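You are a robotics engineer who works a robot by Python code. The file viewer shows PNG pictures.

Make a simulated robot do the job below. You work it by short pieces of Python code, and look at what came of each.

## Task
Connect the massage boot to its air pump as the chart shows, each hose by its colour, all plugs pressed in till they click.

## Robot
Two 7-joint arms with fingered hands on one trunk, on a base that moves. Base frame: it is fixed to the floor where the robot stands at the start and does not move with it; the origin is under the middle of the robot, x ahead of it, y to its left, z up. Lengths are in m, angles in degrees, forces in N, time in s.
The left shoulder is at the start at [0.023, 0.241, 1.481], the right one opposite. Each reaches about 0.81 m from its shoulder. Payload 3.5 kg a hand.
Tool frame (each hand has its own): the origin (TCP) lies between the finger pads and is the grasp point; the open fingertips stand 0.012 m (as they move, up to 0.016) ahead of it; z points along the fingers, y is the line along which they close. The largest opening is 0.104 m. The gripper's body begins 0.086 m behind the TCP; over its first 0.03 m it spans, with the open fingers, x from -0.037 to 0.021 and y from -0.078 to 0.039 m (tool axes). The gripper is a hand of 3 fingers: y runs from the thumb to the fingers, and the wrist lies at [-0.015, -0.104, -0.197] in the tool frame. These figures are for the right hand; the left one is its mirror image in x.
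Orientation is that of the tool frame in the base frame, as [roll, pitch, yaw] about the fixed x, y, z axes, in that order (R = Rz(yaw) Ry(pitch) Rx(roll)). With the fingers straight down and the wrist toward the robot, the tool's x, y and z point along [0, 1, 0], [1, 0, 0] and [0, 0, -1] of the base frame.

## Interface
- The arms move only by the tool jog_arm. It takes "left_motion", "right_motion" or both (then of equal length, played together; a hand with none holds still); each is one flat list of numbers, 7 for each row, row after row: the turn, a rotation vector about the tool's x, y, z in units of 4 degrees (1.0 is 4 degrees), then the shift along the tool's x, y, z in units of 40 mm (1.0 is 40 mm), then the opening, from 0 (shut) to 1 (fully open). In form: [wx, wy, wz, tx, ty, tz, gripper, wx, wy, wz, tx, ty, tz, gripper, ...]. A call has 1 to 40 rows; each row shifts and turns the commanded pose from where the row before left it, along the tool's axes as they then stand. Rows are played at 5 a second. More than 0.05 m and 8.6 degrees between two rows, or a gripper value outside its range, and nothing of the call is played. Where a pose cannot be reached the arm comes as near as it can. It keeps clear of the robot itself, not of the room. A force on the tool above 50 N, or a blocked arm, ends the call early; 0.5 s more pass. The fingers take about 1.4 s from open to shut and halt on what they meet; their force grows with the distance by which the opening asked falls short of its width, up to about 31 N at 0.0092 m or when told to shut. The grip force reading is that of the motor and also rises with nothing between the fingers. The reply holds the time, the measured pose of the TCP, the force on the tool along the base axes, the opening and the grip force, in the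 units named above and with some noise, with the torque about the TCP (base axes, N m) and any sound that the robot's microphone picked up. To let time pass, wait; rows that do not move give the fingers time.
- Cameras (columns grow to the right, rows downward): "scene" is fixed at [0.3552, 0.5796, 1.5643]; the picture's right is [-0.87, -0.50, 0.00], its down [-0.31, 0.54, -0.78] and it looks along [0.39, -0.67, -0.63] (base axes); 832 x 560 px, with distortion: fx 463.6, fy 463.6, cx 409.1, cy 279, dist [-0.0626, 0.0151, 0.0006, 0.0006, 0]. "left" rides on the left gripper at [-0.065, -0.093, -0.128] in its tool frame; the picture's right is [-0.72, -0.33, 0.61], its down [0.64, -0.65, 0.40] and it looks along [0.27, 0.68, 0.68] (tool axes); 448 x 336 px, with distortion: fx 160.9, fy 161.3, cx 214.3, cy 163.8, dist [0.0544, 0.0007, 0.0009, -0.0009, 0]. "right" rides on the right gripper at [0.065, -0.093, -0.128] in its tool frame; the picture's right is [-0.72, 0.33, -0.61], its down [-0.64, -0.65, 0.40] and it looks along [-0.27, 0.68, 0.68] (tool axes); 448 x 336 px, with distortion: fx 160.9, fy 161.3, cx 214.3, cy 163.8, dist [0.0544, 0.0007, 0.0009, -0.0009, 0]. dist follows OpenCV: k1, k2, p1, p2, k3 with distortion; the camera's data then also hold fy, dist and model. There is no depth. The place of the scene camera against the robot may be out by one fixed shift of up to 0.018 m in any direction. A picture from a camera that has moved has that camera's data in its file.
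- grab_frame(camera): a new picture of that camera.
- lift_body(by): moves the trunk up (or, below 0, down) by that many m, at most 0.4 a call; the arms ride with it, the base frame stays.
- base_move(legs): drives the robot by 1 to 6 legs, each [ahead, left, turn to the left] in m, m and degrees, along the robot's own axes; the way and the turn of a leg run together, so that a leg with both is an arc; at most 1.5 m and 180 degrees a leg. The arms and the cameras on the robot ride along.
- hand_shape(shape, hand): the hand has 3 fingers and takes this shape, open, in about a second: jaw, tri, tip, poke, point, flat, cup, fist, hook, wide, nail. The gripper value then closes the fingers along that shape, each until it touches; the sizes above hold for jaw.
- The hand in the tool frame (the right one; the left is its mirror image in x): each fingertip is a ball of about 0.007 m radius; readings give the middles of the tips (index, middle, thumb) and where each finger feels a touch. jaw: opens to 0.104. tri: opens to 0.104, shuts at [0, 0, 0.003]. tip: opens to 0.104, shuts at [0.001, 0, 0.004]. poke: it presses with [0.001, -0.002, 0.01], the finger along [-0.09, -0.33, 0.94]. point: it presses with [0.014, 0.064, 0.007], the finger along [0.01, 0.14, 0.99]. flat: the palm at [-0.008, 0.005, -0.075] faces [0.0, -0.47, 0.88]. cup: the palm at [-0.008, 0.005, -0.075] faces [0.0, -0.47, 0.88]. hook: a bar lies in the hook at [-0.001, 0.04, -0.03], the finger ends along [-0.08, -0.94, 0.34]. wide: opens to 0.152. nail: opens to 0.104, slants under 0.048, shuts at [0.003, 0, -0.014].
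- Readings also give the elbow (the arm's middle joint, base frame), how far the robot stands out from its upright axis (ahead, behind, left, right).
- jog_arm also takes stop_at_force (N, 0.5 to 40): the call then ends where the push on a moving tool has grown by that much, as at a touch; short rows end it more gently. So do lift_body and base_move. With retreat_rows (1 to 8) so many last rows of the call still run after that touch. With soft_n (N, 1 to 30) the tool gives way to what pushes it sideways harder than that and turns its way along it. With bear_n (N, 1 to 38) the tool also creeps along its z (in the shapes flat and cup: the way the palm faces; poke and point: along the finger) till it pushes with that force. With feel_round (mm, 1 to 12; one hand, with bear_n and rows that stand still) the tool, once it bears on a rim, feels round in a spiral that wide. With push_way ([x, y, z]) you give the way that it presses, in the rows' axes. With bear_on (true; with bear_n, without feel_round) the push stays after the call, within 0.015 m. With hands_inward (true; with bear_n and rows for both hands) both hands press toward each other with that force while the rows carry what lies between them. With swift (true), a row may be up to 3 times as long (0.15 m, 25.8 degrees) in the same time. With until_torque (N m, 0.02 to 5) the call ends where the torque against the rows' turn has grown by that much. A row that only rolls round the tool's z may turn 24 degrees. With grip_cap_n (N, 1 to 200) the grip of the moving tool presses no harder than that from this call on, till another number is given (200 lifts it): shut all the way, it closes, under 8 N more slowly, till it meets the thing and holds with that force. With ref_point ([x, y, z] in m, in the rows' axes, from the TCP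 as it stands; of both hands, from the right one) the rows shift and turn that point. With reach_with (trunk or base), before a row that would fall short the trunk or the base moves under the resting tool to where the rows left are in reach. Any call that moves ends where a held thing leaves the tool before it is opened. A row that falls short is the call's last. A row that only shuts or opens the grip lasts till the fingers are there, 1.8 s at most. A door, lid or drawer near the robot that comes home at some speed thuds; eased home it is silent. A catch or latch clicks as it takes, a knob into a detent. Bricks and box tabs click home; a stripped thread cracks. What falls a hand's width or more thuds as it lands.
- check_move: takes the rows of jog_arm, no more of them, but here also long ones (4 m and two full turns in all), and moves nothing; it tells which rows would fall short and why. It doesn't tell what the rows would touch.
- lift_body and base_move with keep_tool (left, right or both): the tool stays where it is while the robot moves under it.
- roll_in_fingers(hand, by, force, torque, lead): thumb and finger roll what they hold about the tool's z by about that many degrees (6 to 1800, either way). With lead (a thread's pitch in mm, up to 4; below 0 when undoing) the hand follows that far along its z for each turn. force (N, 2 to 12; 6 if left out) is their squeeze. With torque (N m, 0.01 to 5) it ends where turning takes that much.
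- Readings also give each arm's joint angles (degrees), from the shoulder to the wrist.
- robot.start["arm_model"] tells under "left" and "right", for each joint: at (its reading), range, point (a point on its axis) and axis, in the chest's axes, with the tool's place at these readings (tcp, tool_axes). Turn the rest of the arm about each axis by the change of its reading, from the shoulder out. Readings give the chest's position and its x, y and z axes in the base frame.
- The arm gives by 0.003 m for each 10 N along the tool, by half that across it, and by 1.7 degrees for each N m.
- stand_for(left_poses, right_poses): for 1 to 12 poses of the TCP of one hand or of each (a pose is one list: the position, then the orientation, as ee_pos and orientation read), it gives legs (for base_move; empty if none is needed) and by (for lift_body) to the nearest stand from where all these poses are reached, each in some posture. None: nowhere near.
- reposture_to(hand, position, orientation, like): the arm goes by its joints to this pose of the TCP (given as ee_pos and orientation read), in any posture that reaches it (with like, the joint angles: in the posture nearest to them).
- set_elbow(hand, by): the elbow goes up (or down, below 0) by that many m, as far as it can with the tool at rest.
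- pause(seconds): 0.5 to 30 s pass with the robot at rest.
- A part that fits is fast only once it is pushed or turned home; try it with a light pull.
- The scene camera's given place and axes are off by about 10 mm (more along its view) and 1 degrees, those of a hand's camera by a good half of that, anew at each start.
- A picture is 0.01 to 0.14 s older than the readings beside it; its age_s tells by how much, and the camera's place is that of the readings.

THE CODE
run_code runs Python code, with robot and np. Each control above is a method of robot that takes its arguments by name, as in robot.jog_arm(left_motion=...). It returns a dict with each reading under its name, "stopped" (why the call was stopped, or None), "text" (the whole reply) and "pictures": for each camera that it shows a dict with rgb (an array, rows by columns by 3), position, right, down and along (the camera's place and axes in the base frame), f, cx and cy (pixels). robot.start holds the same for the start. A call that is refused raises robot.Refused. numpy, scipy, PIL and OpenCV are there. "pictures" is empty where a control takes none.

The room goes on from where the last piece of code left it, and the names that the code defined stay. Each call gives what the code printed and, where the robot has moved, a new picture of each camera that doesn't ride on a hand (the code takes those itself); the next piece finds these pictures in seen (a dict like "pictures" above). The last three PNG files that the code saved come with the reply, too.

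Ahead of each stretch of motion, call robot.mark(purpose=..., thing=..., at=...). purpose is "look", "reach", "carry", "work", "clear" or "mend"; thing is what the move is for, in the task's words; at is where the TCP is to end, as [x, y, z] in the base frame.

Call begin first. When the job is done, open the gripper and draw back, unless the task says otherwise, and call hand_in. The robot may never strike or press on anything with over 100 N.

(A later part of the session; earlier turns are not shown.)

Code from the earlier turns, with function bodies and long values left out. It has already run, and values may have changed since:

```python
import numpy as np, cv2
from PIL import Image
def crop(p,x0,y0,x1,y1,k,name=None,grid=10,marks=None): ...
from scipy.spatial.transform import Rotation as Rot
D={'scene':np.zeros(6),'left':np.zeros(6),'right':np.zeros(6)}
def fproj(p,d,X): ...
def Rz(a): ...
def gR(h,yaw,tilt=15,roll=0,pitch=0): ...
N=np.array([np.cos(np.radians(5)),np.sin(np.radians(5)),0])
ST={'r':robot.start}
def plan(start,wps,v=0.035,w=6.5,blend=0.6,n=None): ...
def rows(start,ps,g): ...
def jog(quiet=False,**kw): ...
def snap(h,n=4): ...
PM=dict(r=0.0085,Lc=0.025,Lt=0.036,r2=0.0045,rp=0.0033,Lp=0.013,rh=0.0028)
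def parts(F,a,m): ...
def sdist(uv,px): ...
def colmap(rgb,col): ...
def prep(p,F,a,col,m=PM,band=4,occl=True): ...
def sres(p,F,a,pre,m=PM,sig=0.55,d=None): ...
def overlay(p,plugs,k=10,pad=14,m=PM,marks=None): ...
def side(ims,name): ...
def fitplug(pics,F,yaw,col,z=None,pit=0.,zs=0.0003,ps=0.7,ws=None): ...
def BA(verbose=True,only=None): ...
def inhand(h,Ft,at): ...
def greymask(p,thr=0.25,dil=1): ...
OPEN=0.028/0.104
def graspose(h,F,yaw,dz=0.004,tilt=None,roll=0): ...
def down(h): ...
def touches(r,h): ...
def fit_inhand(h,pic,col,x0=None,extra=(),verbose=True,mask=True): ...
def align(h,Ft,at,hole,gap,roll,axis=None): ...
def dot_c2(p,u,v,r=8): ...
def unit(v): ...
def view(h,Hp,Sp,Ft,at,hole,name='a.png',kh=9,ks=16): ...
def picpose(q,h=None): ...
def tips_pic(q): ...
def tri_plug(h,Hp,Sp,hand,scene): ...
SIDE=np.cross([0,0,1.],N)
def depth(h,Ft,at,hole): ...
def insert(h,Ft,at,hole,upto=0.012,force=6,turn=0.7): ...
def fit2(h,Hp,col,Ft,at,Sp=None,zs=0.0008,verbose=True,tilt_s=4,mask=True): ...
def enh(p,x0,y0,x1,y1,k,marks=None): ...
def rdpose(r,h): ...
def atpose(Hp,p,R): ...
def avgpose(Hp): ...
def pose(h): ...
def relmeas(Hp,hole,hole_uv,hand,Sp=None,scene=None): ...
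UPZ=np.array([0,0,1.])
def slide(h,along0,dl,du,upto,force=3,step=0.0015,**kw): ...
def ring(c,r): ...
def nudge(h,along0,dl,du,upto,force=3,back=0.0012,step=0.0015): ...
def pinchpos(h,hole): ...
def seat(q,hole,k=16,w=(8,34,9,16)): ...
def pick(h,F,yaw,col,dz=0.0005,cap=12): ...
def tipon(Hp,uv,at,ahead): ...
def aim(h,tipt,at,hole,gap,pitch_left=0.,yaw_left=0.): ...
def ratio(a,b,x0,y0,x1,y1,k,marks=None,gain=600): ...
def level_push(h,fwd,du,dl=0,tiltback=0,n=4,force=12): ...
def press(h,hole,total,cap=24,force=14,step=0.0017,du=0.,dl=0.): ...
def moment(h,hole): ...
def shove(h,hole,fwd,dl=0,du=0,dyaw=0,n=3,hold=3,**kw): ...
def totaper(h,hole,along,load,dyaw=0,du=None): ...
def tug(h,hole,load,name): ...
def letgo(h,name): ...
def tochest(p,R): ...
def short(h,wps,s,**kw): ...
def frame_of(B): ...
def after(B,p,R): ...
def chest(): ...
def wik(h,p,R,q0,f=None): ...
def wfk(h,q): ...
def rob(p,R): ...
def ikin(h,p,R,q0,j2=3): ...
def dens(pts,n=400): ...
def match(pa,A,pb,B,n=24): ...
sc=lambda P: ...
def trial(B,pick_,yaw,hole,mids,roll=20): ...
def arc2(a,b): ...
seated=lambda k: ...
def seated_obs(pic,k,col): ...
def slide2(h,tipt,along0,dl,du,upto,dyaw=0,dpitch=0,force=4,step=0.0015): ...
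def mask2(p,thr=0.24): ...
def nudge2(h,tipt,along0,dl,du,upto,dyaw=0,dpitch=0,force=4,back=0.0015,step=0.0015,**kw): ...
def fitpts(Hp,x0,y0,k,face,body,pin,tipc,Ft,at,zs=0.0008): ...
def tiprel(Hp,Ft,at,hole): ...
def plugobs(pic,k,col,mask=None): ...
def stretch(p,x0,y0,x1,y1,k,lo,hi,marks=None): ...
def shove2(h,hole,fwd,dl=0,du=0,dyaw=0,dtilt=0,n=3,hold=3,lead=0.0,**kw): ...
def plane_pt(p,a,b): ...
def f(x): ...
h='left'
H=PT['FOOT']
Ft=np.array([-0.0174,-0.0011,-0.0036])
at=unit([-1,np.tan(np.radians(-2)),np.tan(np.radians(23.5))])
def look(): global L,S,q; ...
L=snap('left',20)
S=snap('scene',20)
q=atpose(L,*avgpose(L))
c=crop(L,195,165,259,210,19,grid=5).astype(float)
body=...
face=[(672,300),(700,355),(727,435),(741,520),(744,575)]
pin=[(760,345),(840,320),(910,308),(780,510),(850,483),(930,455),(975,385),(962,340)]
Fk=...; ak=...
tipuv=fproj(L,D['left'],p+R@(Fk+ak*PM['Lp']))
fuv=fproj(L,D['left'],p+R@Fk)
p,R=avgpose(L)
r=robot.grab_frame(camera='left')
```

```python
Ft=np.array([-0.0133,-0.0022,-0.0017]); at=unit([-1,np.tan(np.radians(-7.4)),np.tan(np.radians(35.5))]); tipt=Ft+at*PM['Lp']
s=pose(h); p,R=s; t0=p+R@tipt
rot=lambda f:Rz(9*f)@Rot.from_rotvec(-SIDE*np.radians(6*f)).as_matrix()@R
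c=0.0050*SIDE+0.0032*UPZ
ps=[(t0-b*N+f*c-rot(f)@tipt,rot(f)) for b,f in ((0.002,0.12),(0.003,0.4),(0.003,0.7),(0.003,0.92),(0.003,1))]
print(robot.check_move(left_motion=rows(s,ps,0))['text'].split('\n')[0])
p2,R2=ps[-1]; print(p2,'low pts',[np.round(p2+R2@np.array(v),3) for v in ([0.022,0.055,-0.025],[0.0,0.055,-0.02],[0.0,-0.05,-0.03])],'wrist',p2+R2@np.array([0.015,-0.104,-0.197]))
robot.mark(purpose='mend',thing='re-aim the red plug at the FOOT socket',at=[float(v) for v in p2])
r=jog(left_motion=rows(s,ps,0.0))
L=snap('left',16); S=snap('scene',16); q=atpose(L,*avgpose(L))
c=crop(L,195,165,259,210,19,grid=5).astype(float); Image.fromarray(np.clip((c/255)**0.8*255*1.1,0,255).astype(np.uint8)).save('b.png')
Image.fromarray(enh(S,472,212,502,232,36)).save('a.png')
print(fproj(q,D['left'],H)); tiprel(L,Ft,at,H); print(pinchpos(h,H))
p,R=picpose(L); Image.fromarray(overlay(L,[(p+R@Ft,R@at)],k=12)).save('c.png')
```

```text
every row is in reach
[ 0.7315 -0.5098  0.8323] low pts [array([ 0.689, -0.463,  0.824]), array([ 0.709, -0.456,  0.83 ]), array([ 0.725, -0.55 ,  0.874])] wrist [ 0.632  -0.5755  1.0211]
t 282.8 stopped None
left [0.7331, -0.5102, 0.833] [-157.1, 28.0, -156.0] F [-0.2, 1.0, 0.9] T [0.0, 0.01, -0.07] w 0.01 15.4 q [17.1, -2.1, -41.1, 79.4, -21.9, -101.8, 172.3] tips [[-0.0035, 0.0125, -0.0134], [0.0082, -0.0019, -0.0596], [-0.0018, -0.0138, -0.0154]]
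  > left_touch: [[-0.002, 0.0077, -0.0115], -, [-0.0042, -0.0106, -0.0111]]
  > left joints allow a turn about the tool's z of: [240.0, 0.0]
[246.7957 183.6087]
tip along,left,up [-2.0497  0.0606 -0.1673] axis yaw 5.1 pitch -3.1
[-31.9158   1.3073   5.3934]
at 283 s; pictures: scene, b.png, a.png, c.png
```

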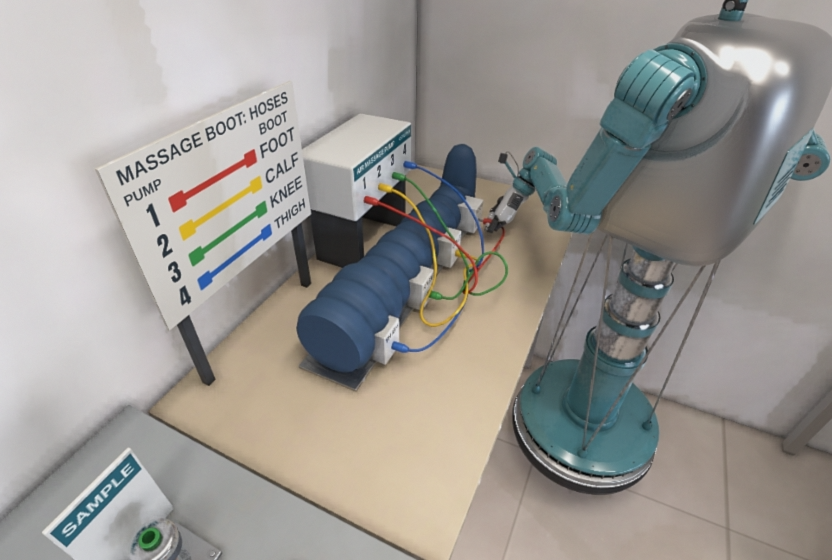

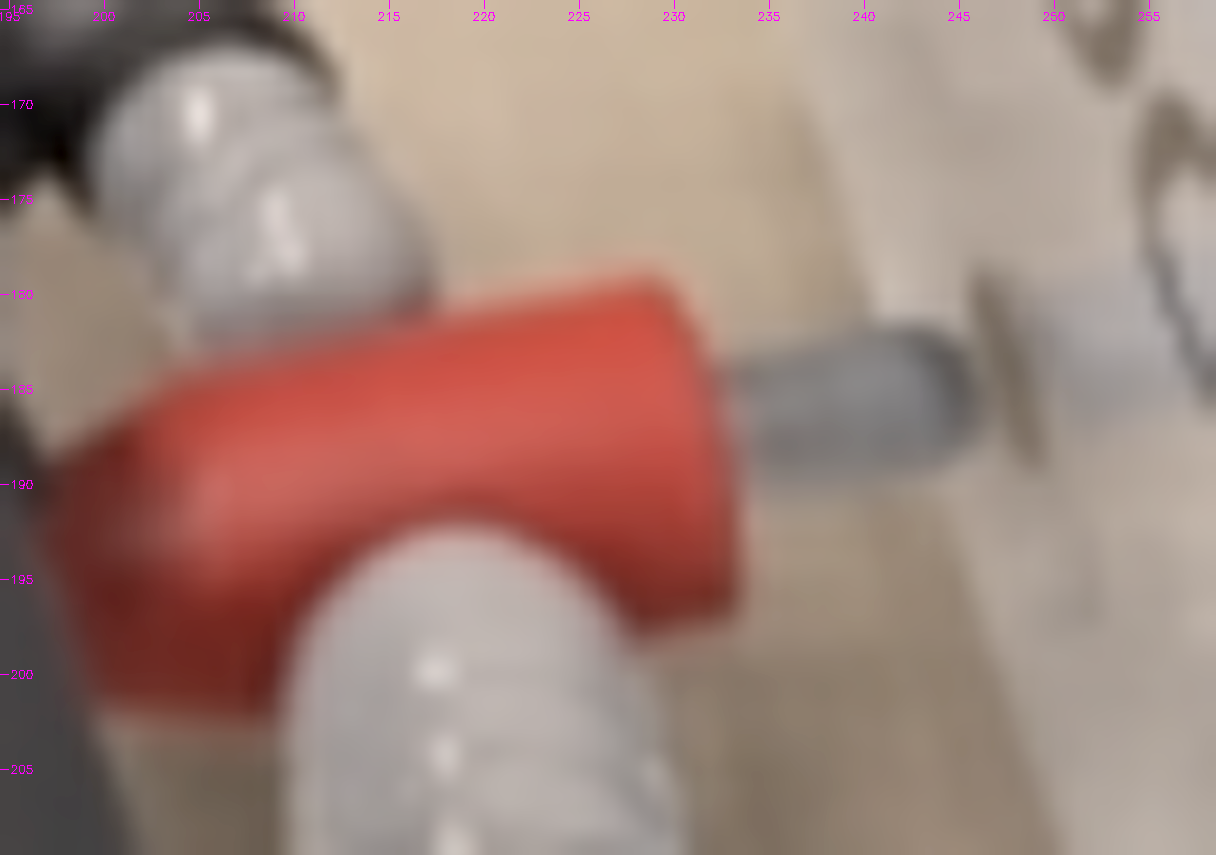

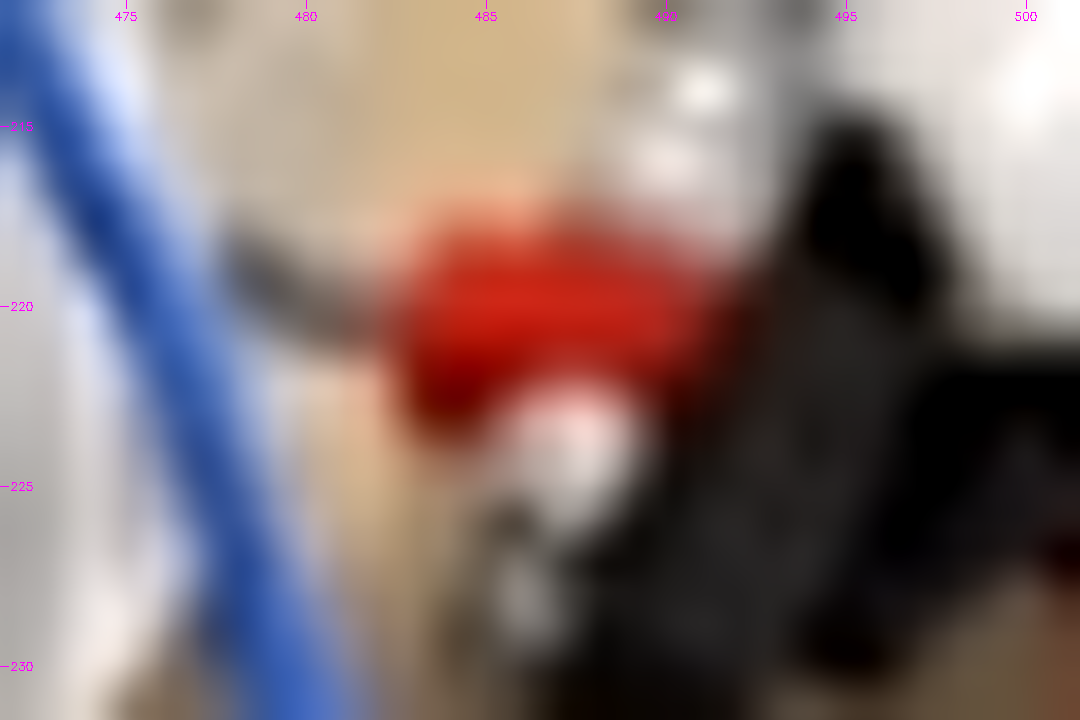

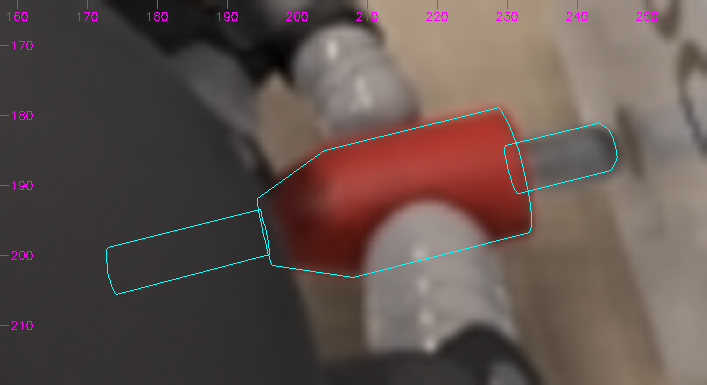

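```python
body=[(610,272),(540,290),(470,305),(380,328),(280,352),(715,630),(670,642),(150,402),(80,450),(120,718),(190,727),(260,733)]
face=[(678,300),(703,355),(729,435),(742,520),(744,575)]
pin=[(760,352),(830,340),(900,325),(790,497),(860,487),(930,470),(980,400),(962,350)]
for zs in (0.002,0.004):
    F3,a3=fitpts(L,195,165,19,face,body,pin,[],Ft,at,zs=zs); tiprel(L,F3,a3,H)
p,R=picpose(L)
tipuv=fproj(L,D['left'],p+R@(F3+a3*PM['Lp'])); fuv=fproj(L,D['left'],p+R@F3); print(tipuv,fuv)
p,R,X=relmeas(L,H,(247.6,183.8),[tipuv,fuv],S,[(479.1,219.75),(483.4,220.7)]);
Image.fromarray(np.vstack([overlay(S,[(H-0.0165*N+dz*UPZ,N)],k=20,pad=4)[:330,:700] for dz in (0,-0.002)])).save('a.png')
```

```text
F [-0.0139 -0.0037 -0.0034] yaw -7.9 tilt 37.3 ahead 16.3 bias 0.23 cost 3.5 sd [0.5577 0.8977 1.2609 1.4489 1.7932 0.1442]
tip along,left,up [-2.2823 -1.0037  1.5955] axis yaw 4.3 pitch -4.7
F [-0.0136 -0.0032 -0.0026] yaw -8.0 tilt 37.0 ahead 16.5 bias 0.30 cost 2.5 sd [0.7258 1.2294 1.7522 1.4844 1.8656 0.1741]
tip along,left,up [-2.1738 -0.7851  0.7265] axis yaw 4.2 pitch -4.3
[244.9648 184.7359] [230.7367 187.9594]
pose shift [-0.6881  0.3269 -0.0551]
along,left,up [-2.3831  0.1216 -1.4488] tool [-0.0242 -0.0036  0.0076] [array([-0.1, -0. ]), array([-0.3,  0.1])]
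along,left,up [-16.4758   0.4446  -0.933 ] tool [-0.0128 -0.0017 -0.0004] [array([0.1, 0. ]), array([ 0.2, -0.1])]
pinch [-32.5727   1.693    5.3383]
at 283 s; pictures: a.png
```

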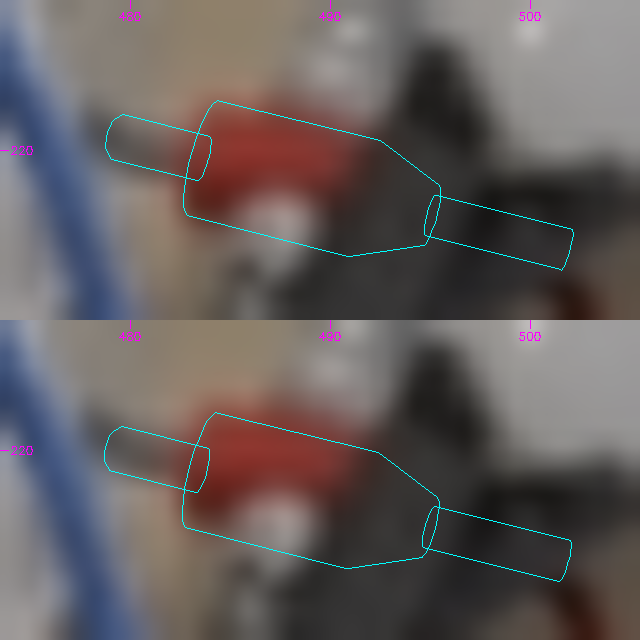

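```python
Ft=np.array([-0.0131,-0.0022,-0.0012]); at=unit([-1,np.tan(np.radians(-8)),np.tan(np.radians(36.8))]); tipt=Ft+at*PM['Lp']
p,R=pose(h)
robot.mark(purpose='work',thing='red plug into the FOOT socket',at=[float(v) for v in p+0.016*N+[0,0,0.001]])
r=nudge2(h,tipt,-0.0023,0.0004,0.0017,0.007,0,0,force=4,back=-0.0004)
look(); tiprel(L,Ft,at,H); print(pinchpos(h,H))
```

```text
t 284.8 stopped stopped in row 8 (left hand): the force on the tool changed by as much as was asked; the commanded pose now lies on the row's line, as far along as the tool got
left [0.7375, -0.51, 0.8346] [-157.1, 28.1, -156.1] F [0.5, 1.2, 0.2] T [-0.03, -0.01, -0.11] w 0.01 14.8 q [17.7, -2.0, -40.6, 79.0, -21.7, -101.5, 171.8] tips [[-0.0035, 0.0125, -0.0134], [0.0082, -0.0019, -0.0596], [-0.0026, -0.0156, -0.0147]]
  > left_touch: [[-0.0013, 0.0075, -0.0121], -, [-0.005, -0.0102, -0.011]]
  > left joints allow a turn about the tool's z of: [240.0, 0.0]
  > stopped in row 8 (left hand): the force on the tool changed by as much as was asked; the commanded pose now lies on the row's line, as far along as the tool got
tip now about: depth 3.0 mm, moved left -0.1 up 1.7
tip along,left,up [ 3.3685 -0.4236  0.7961] axis yaw 4.4 pitch -4.1
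[-25.9564   0.3766   7.2829]
at 285 s; pictures: scene, b.png, a.png
```

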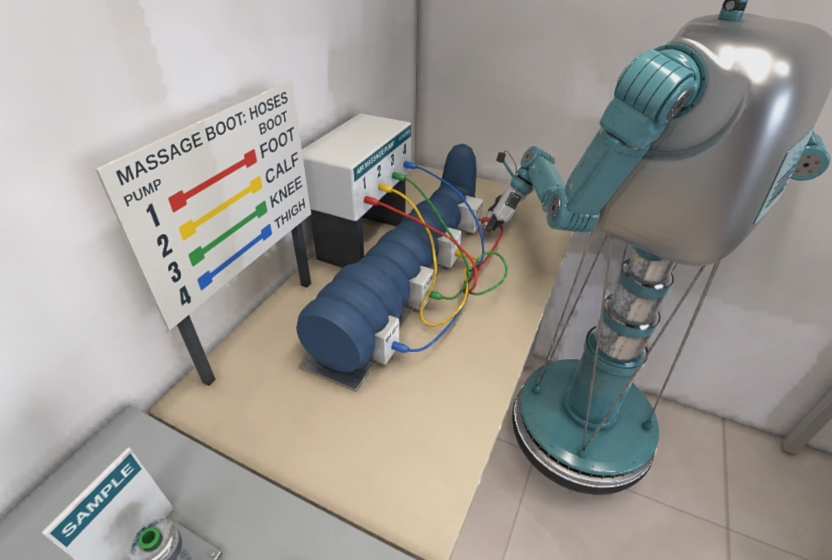

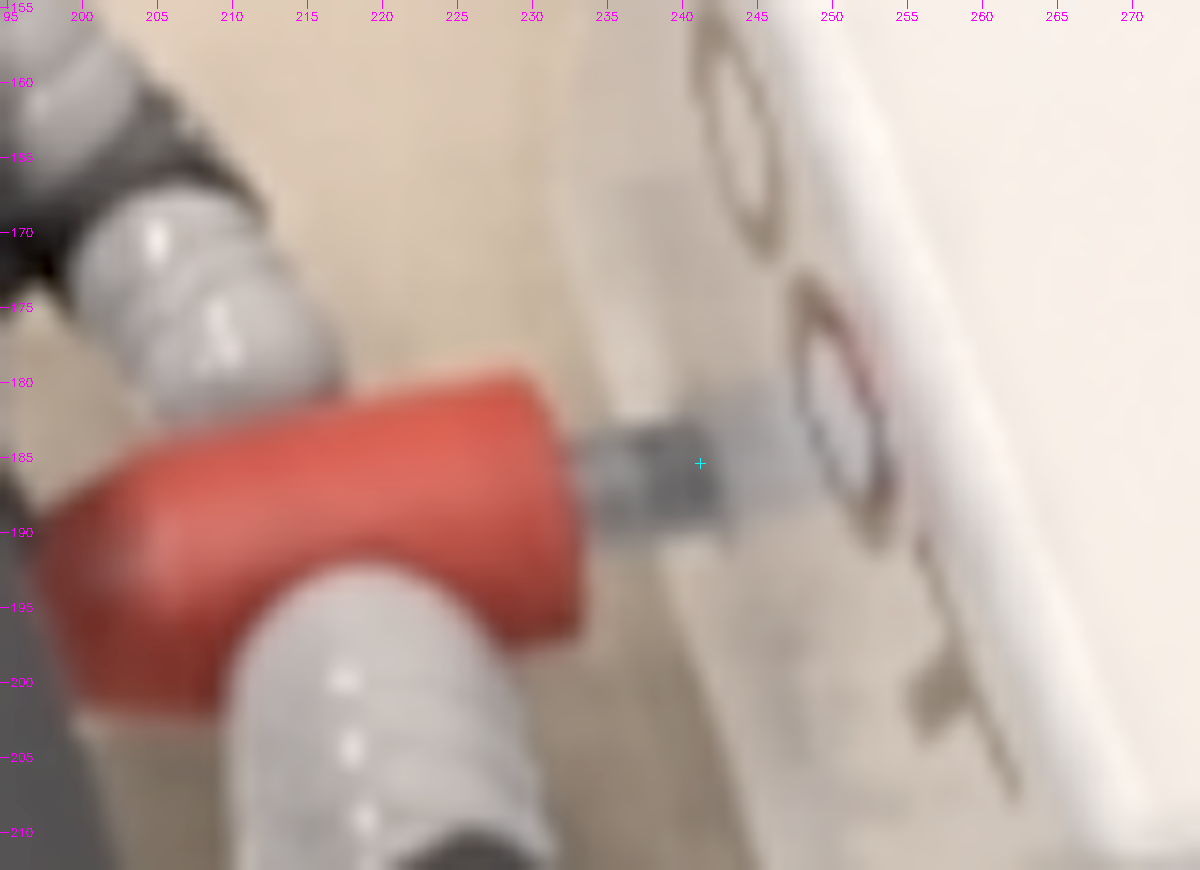

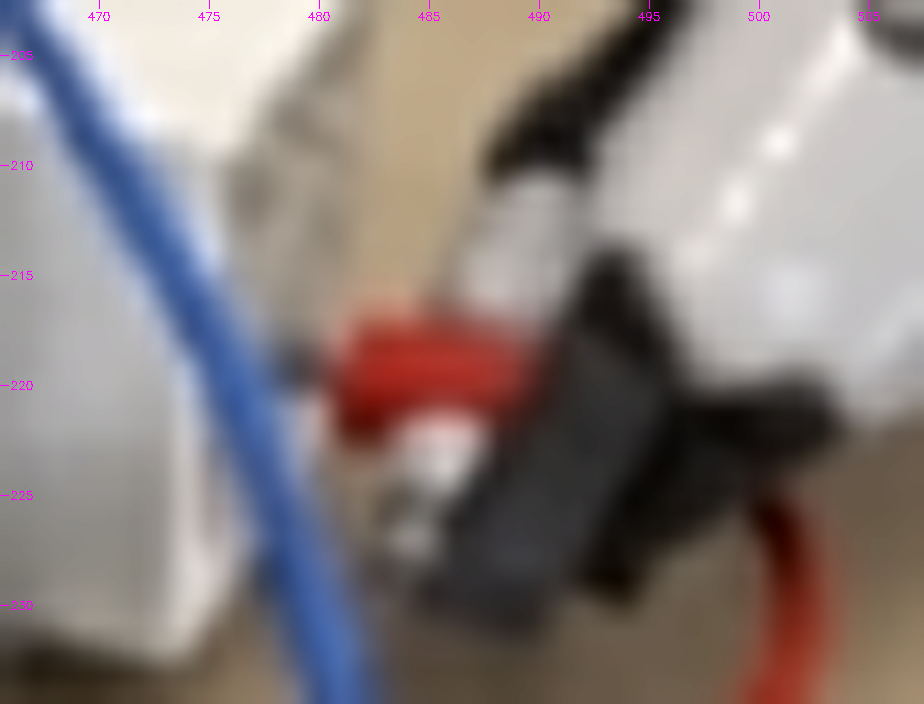

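```python
r=shove2(h,H,0.012,0.0003,-0.002,0,dtilt=-9,n=6,hold=2,lead=0.0015,grip_cap_n=23,stop_at_force=17)
print(r.get('heard'))
look()
```

```text
t 286.5 stopped None
left [0.7412, -0.5088, 0.8322] [-160.4, 19.3, -157.5] F [-12.0, -0.6, 3.0] T [0.04, -0.23, -0.1] w 0.0103 23.4 q [22.8, -1.9, -38.3, 75.2, -11.8, -104.9, 167.1] tips [[-0.0029, 0.012, -0.0127], [0.0082, -0.0019, -0.0596], [-0.0021, -0.0134, -0.0147]]
  > left_mean force: [-11.83, -1.59, 3.59]
  > left_touch: [[-0.0022, 0.0084, -0.0092], -, [-0.0069, -0.01, -0.0094]]
  > right_mean force: [0.35, 0.09, -0.17]
  > left joints allow a turn about the tool's z of: [360.0, -20.0]
pinch [-20.0474   1.1251   4.6287]
push 11.9 side -0.6 up 3.6 | moment about pin: pitch -0.055 yaw -0.113
None
at 287 s; pictures: scene, b.png, a.png
```

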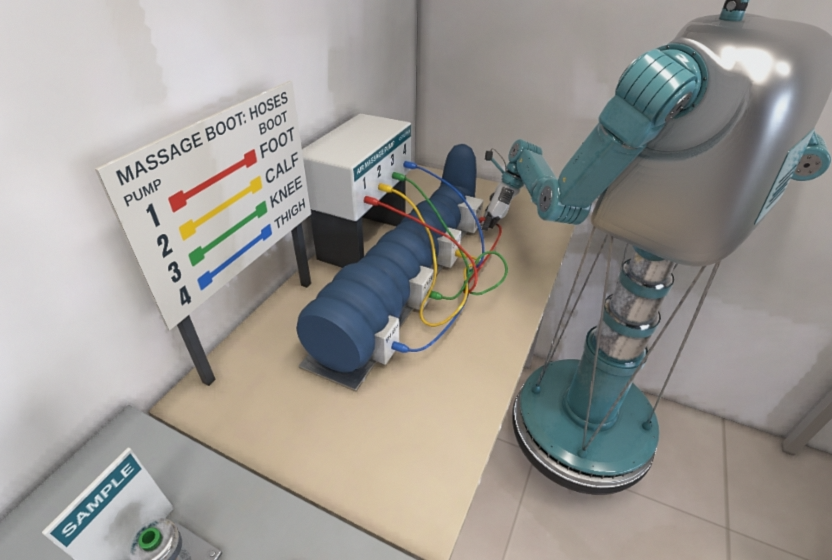

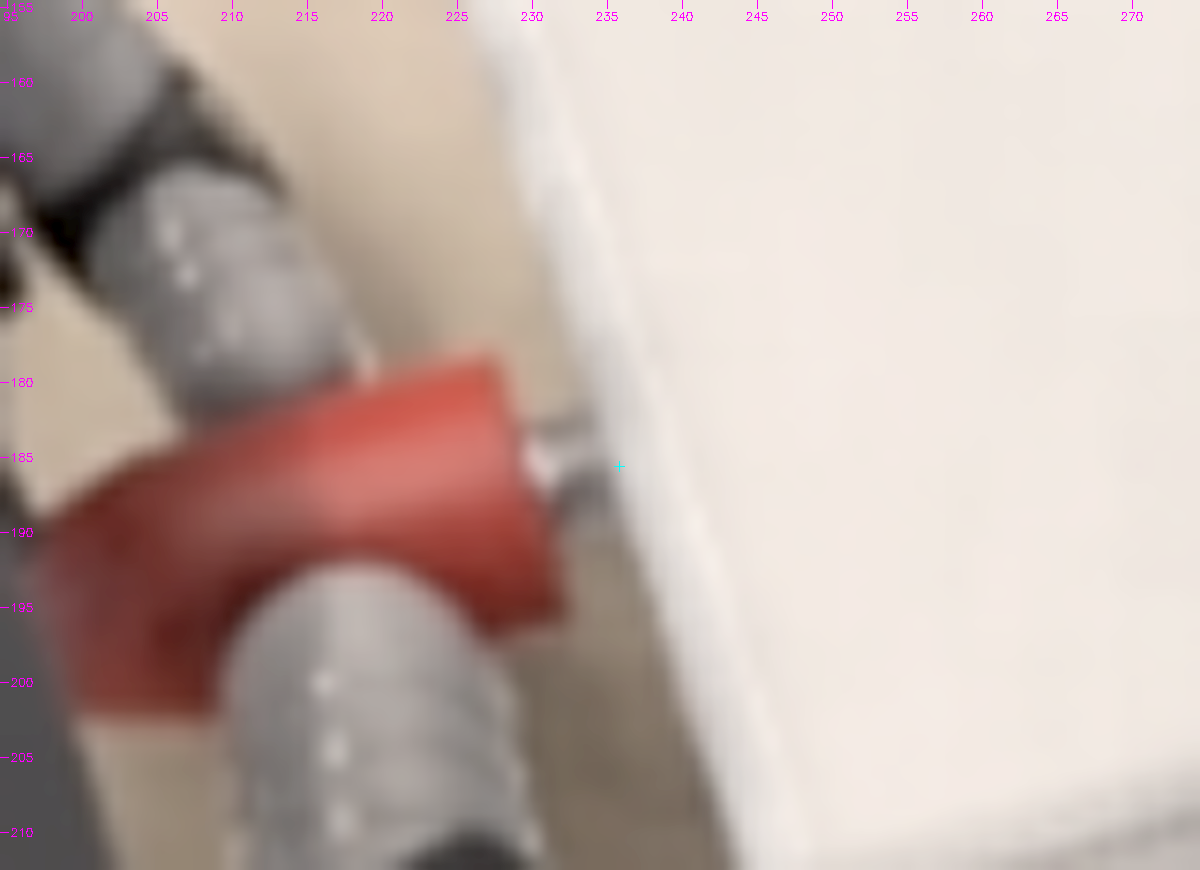

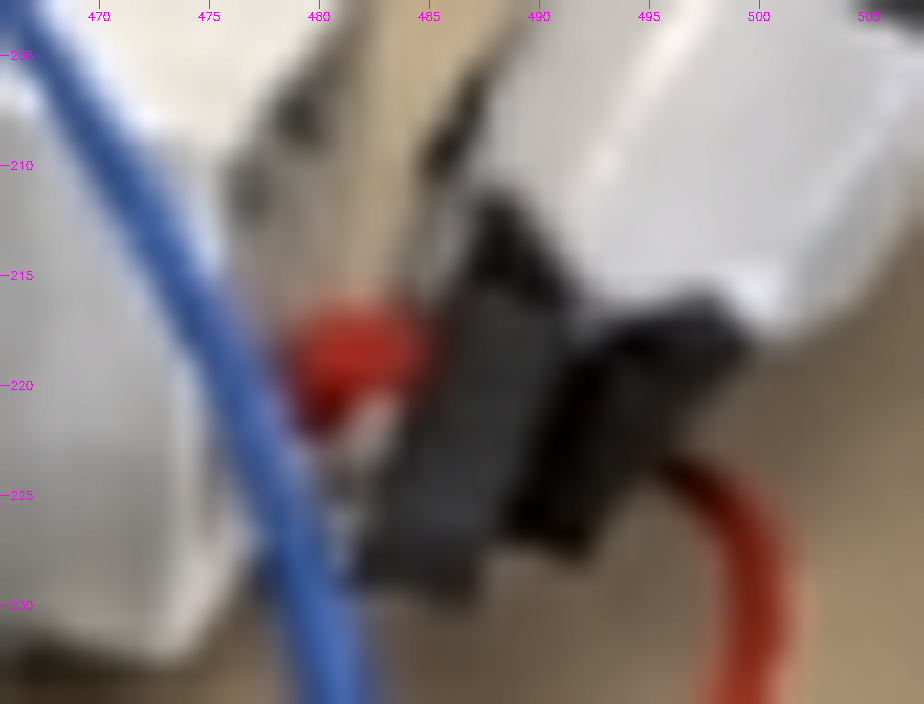

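```python
r=shove2(h,H,0.012,0.0,0.0016,1.5,dtilt=-2,n=6,hold=2,lead=0.003,grip_cap_n=30,stop_at_force=15)
print(r.get('heard'))
look()
```

```text
t 288.3 stopped None
left [0.7503, -0.5089, 0.8335] [-161.0, 17.4, -156.2] F [-17.0, -1.8, 1.0] T [0.0, -0.24, -0.09] w 0.0092 30.0 q [25.7, -2.0, -37.7, 71.7, -8.6, -105.2, 167.4] tips [[-0.0029, 0.0137, -0.0122], [0.0082, -0.0019, -0.0596], [-0.0007, -0.0124, -0.016]]
  > left_mean force: [-16.05, -1.97, 0.88]
  > left_touch: [[-0.0003, 0.0093, -0.0087], -, [-0.0039, -0.0095, -0.0091]]
  > right_mean force: [-0.14, 0.03, -0.17]
  > left joints allow a turn about the tool's z of: [360.0, -20.0]
  > heard: snap
pinch [-11.923    1.9558   5.9868]
push 16.2 side -0.6 up 0.9 | moment about pin: pitch -0.114 yaw -0.120
snap
at 288 s; pictures: scene, b.png, a.png
```

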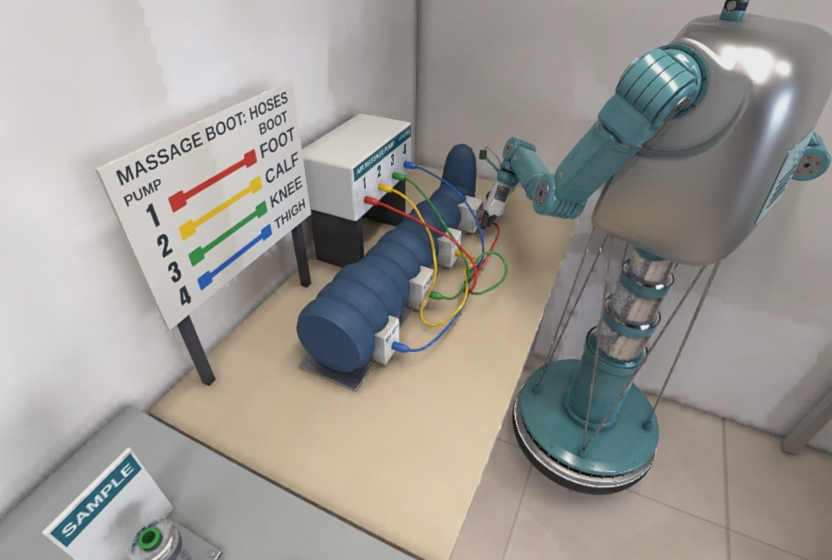

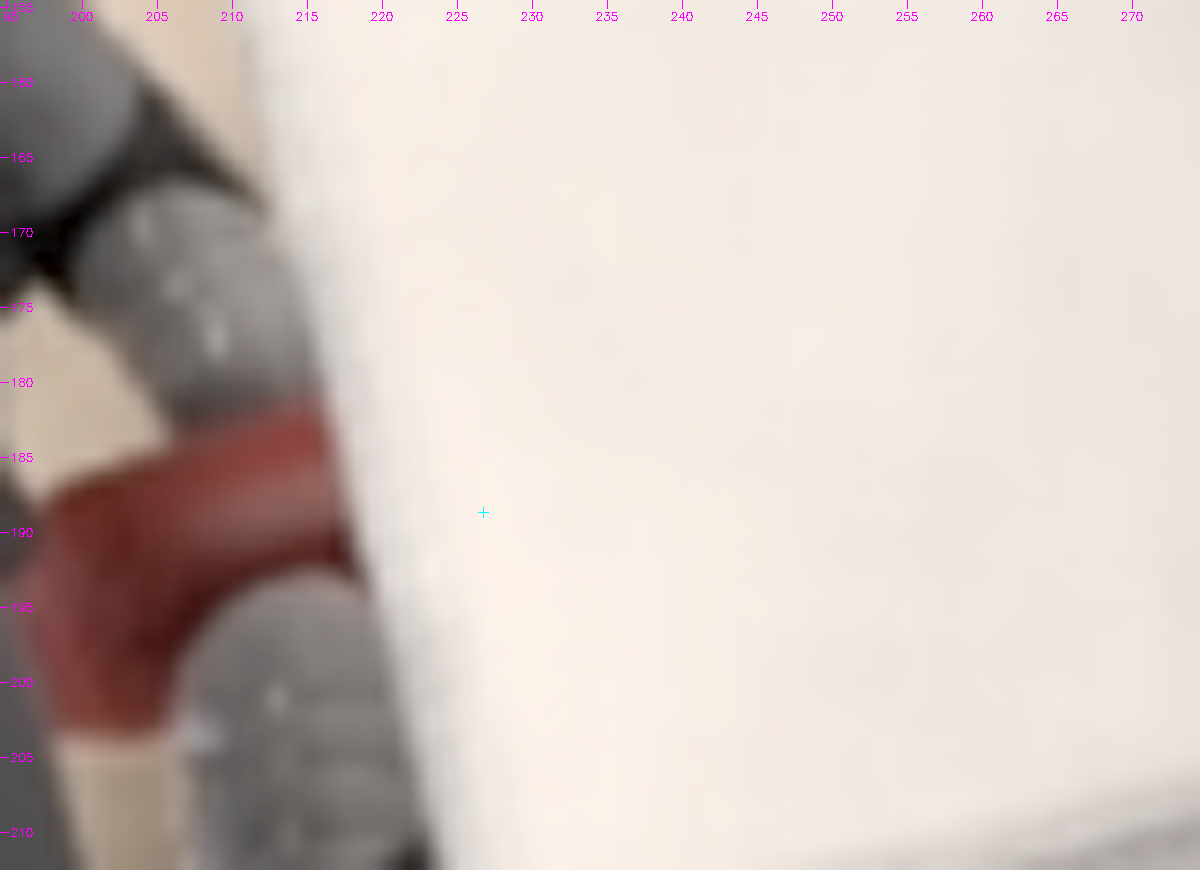

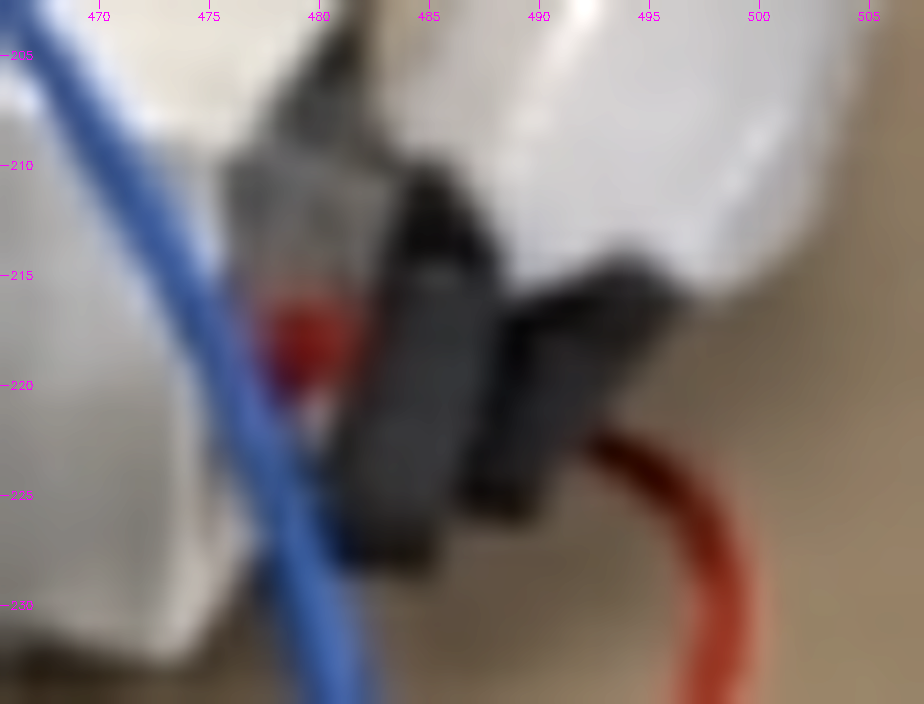

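```python
tug(h,H,13,'red plug in the FOOT socket'); look()
print(OPEN)
```

```text
pull 2.2 N pinch [-12.4836   0.9719   6.1961] width 0.0087 None None
0.2692307692307693
at 289 s; pictures: scene, b.png, a.png
```

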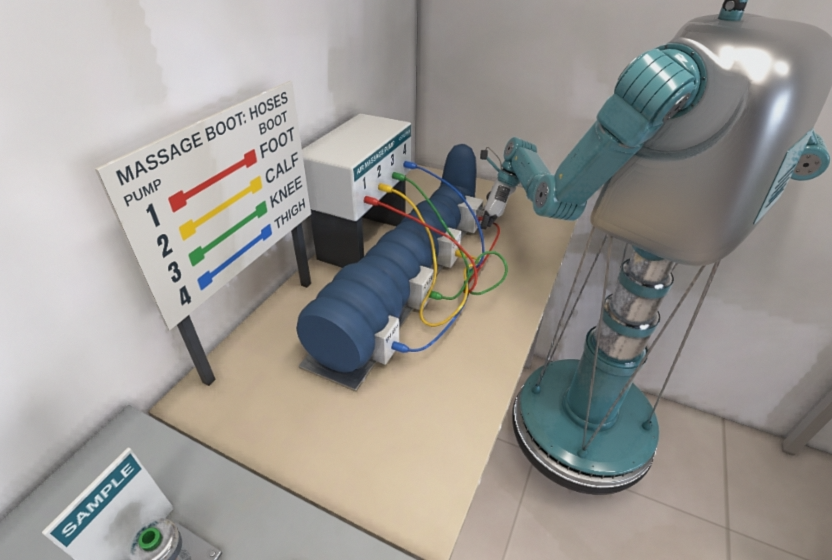

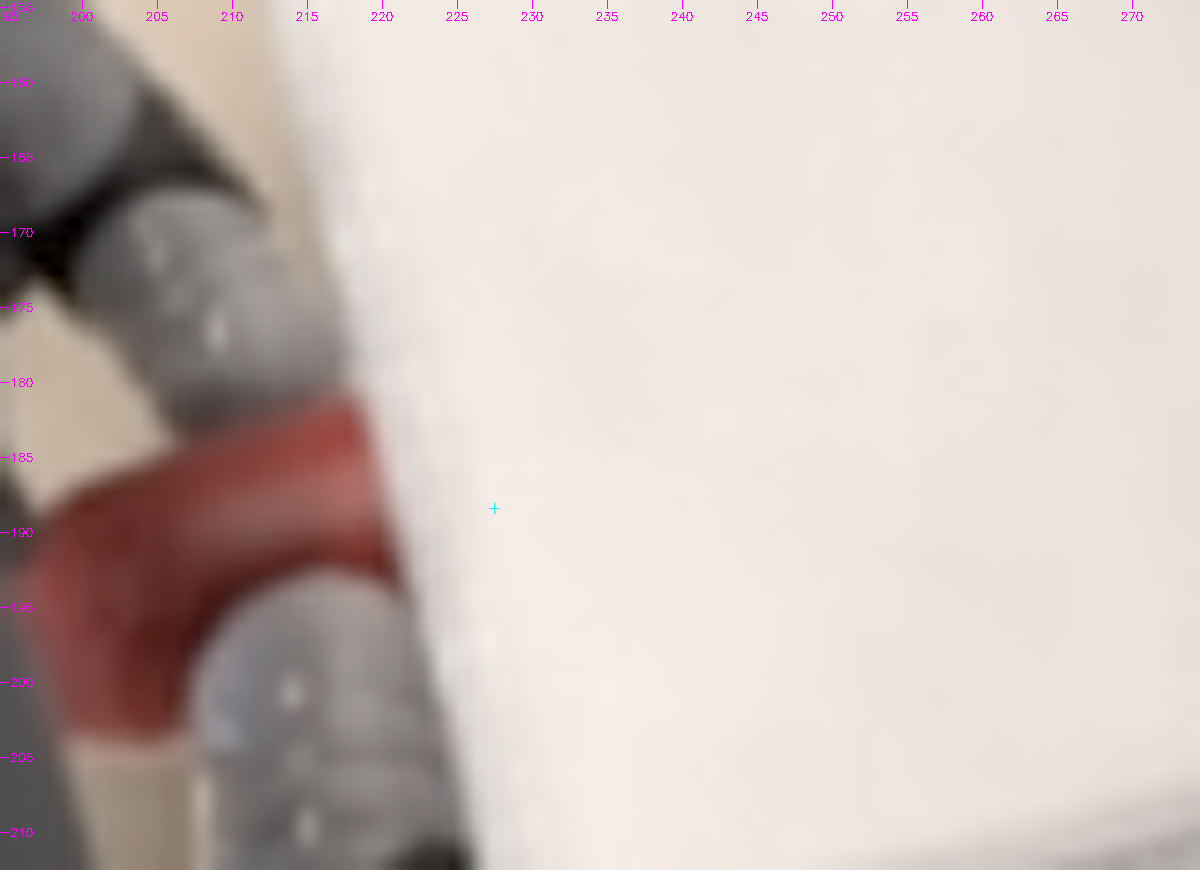

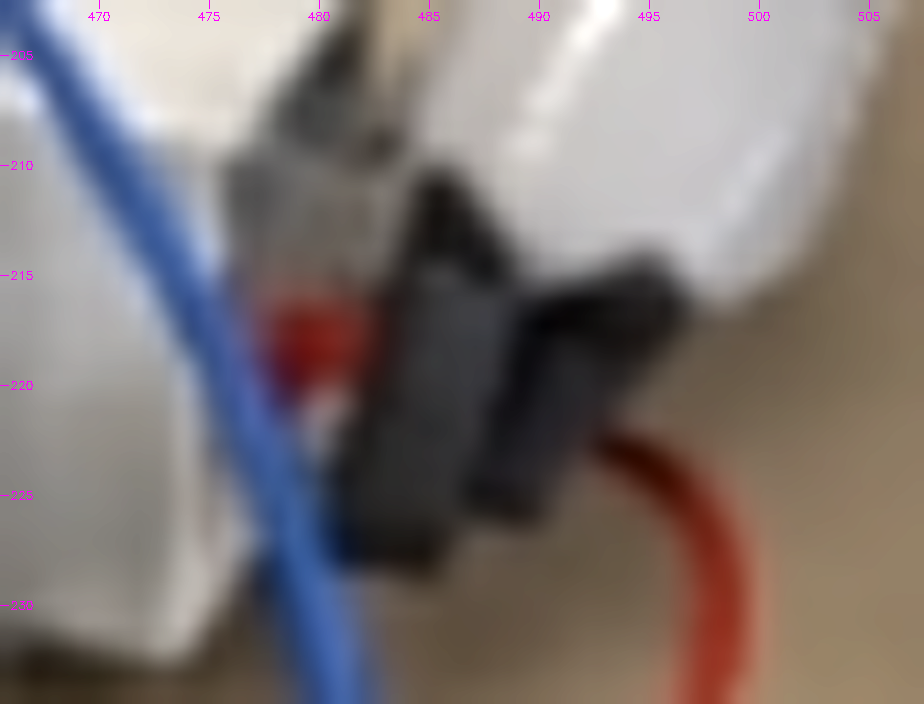

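```python
s=pose(h); p,R=s
r=jog(left_motion=rows(s,[(p-N*d,R) for d in (0.002,0.0035,0.0035,0.0035)],0.0),quiet=True)
F=np.array(r['left_contact_force']); print('pull %.1f'%(F@N),pinchpos(h,H),r['left_grip_width'],r.get('heard'),r['stopped'])
s=pose(h); p,R=s
wps=[(p-R[:,2]*0.04-0.008*N,R),(np.array([0.635,-0.55,0.95]),gR(h,-5,15,5))]
n,t,ps=short(h,wps,s,v=0.03,w=6); print(n,t,len(ps))
for p_,R_ in ps: print(np.round(p_,3),'cam',np.round(p_+R_@np.array([-0.065,-0.093,-0.128]),3))
```

```text
pull 6.7 [-13.2731   0.3701   5.8866] 0.0081 None None
6 left hand would fall short: row 3, 4, 5, 6, 7, 8 (row 3: the arm would meet the robot's body; short by 0.005 m and 1.0 degrees; another posture of the arm reaches the las 8
[ 0.744 -0.508  0.839] cam [ 0.777 -0.543  1.003]
[ 0.732 -0.505  0.857] cam [ 0.765 -0.542  1.021]
[ 0.714 -0.509  0.878] cam [ 0.746 -0.551  1.041]
[ 0.694 -0.518  0.897] cam [ 0.726 -0.571  1.056]
[ 0.675 -0.529  0.914] cam [ 0.704 -0.592  1.071]
[ 0.655 -0.539  0.932] cam [ 0.681 -0.613  1.085]
[ 0.64  -0.547  0.946] cam [ 0.664 -0.628  1.095]
[ 0.635 -0.55   0.95 ] cam [ 0.658 -0.633  1.098]
at 290 s; pictures: scene
```

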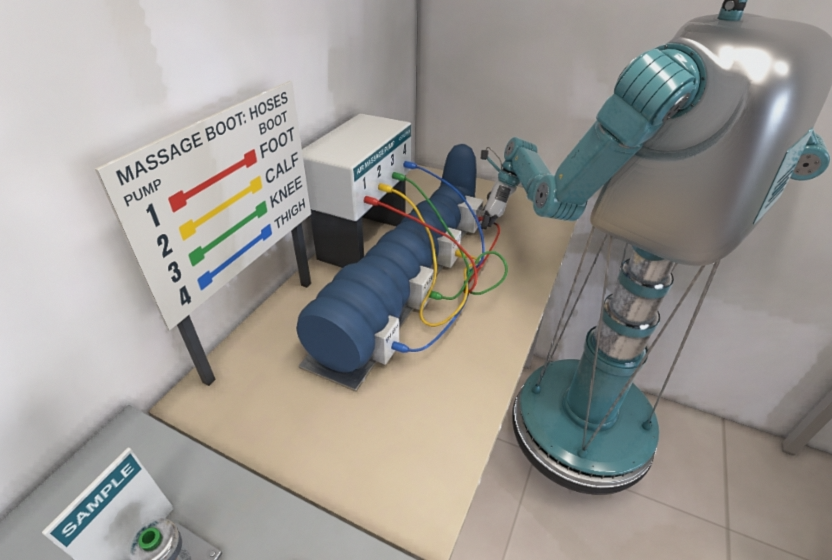

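```python
s=pose(h); p,R=s
for tgt,yaw,tilt,roll in [((0.66,-0.50,0.95),-15,10,25),((0.68,-0.50,0.95),-10,10,25),((0.69,-0.51,0.96),0,5,20),((0.66,-0.47,0.97),-20,5,20),((0.67,-0.50,0.97),-25,0,20),((0.70,-0.51,0.96),0,10,25),((0.65,-0.5,0.96),-40,0,15)]:
    wps=[(p-R[:,2]*0.035-0.006*N,R),(np.array(tgt),gR(h,yaw,tilt,roll))]
    n,t,ps=short(h,wps,s,v=0.028,w=6); p_,R_=ps[-1]
    print(tgt,yaw,tilt,roll,n,t[:110],len(ps),'cam',np.round(p_+R_@np.array([-0.065,-0.093,-0.128]),3),'wr',np.round(p_+R_@np.array([0.015,-0.104,-0.197]),3))
```

```text
(0.66, -0.5, 0.95) -15 10 25 6 left hand would fall short: row 5, 6, 7, 8, 9, 10 (row 5: the arm would meet the robot's body; short by 0.011  10 cam [ 0.694 -0.536  1.114] wr [ 0.609 -0.5    1.167]
(0.68, -0.5, 0.95) -10 10 25 5 left hand would fall short: row 5, 6, 7, 8, 9 (row 5: the arm would meet the robot's body; short by 0.016 m an 9 cam [ 0.717 -0.533  1.114] wr [ 0.629 -0.505  1.167]
(0.69, -0.51, 0.96) 0 5 20 5 left hand would fall short: row 4, 5, 6, 7, 8 (row 4: the arm would meet the robot's body; short by 0.019 m an 8 cam [ 0.744 -0.552  1.117] wr [ 0.658 -0.541  1.179]
(0.66, -0.47, 0.97) -20 5 20 8 left hand would fall short: row 4, 5, 6, 7, 8, 9, 10, 11 (row 4: the arm would meet the robot's body; short by 11 cam [ 0.696 -0.528  1.127] wr [ 0.619 -0.488  1.189]
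(0.67, -0.5, 0.97) -25 0 20 8 left hand would fall short: row 5, 6, 7, 8, 9, 10, 11, 12 (row 5: the arm would meet the robot's body; short b 12 cam [ 0.71  -0.567  1.122] wr [ 0.644 -0.521  1.191]
(0.7, -0.51, 0.96) 0 10 25 5 left hand would fall short: row 4, 5, 6, 7, 8 (row 4: the arm would meet the robot's body; short by 0.009 m an 8 cam [ 0.742 -0.536  1.124] wr [ 0.651 -0.523  1.177]
(0.65, -0.5, 0.96) -40 0 15 10 left hand would fall short: row 5, 6, 7, 8, 9, 10, 11, 12, 13, 14 (row 5: the arm would meet the robot's body; 15 cam [ 0.663 -0.585  1.108] wr [ 0.607 -0.528  1.177]
at 290 s; pictures: scene
```

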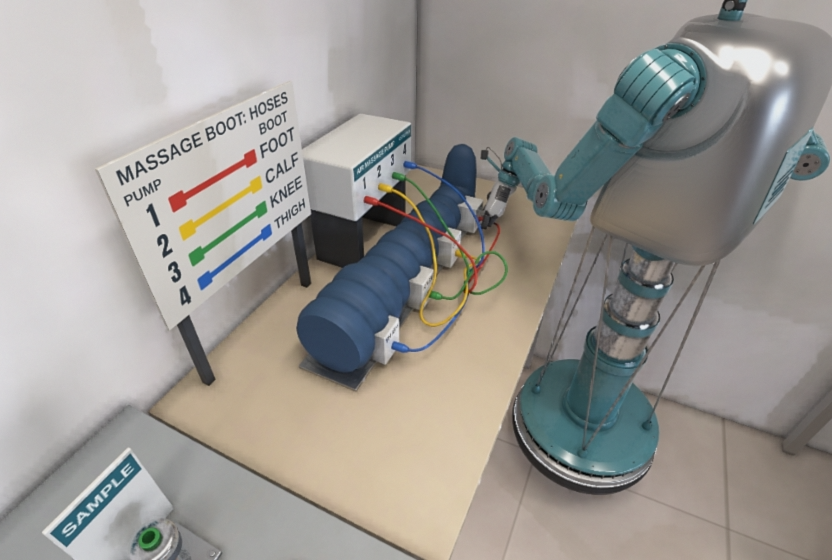

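```python
s=pose(h); p,R=s
tg=p-R[:,2]*0.04-0.008*N
n,t,ps=short(h,[(tg,R)],s,v=0.015,w=6); print(n,t,len(ps),tg)
if n==0:
    letgo(h,'red plug in the FOOT socket')
    r=ST['r']; print(r['left_grip_width'],r['left_touch'],r['left_contact_force'],r.get('heard'))
    s=pose(h); ps=plan(s,[(tg,R)],0.015,6)
    r=jog(left_motion=rows(s,ps,OPEN))
    L=snap('left',8); S=snap('scene',12)
    crop(L,0,0,448,336,3,'b.png',grid=20)
    Image.fromarray(seat(S,H,k=20)).save('a.png')
```

```text
0 every row is in reach 5 [ 0.7247 -0.502   0.8692]
Traceback (most recent call last):
  File "code194", line 6, in <module>
    r=ST['r']; print(r['left_grip_width'],r['left_touch'],r['left_contact_force'],r.get('heard'))
                                          ~^^^^^^^^^^^^^^
KeyError: 'left_touch'
at 292 s; pictures: scene
```

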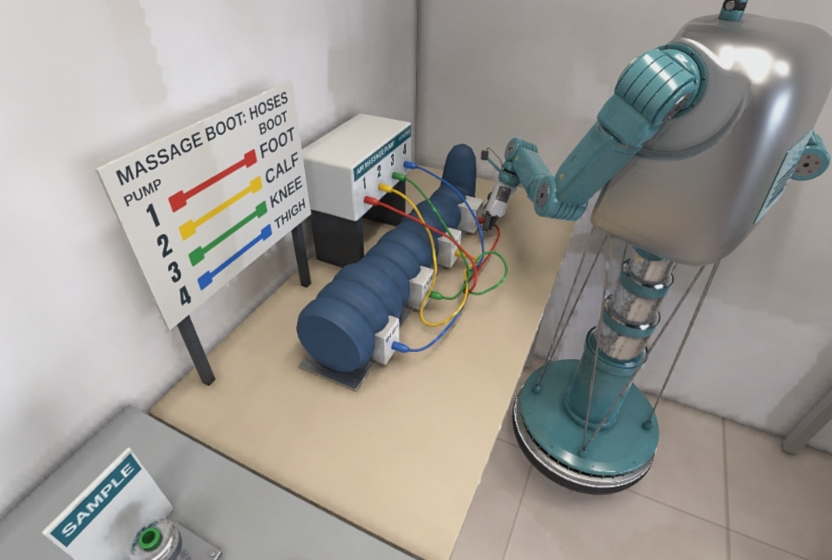

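```python
r=ST['r']; print(r['left_grip_width'],r['left_contact_force'],r.get('heard'))
robot.mark(purpose='clear',thing='red plug in the FOOT socket',at=[float(v) for v in tg])
s=pose(h); ps=plan(s,[(tg,R)],0.015,6)
r=jog(left_motion=rows(s,ps,OPEN))
L=snap('left',8); S=snap('scene',12)
crop(L,0,0,448,336,3,'b.png',grid=20)
Image.fromarray(seat(S,H,k=20)).save('a.png')
q=atpose(L,*avgpose(L)); q['rgb']=L['rgb']; Image.fromarray(overlay(q,[(H,N)],k=12)).save('c.png')
```

```text
0.0292 [0.0, -0.5, -0.1] None
t 293.1 stopped None
left [0.7234, -0.5007, 0.8697] [-161.0, 17.6, -156.3] F [-0.4, -0.3, 0.1] T [-0.03, 0.0, 0.02] w 0.0284 0.0 q [21.6, 0.7, -39.3, 87.0, -9.0, -115.5, 167.3] tips [[-0.0019, 0.0219, -0.0125], [0.0095, -0.0041, -0.0482], [-0.0022, -0.022, -0.0154]]
  > left joints allow a turn about the tool's z of: [360.0, -20.0]
at 293 s; pictures: scene, b.png, a.png, c.png
```

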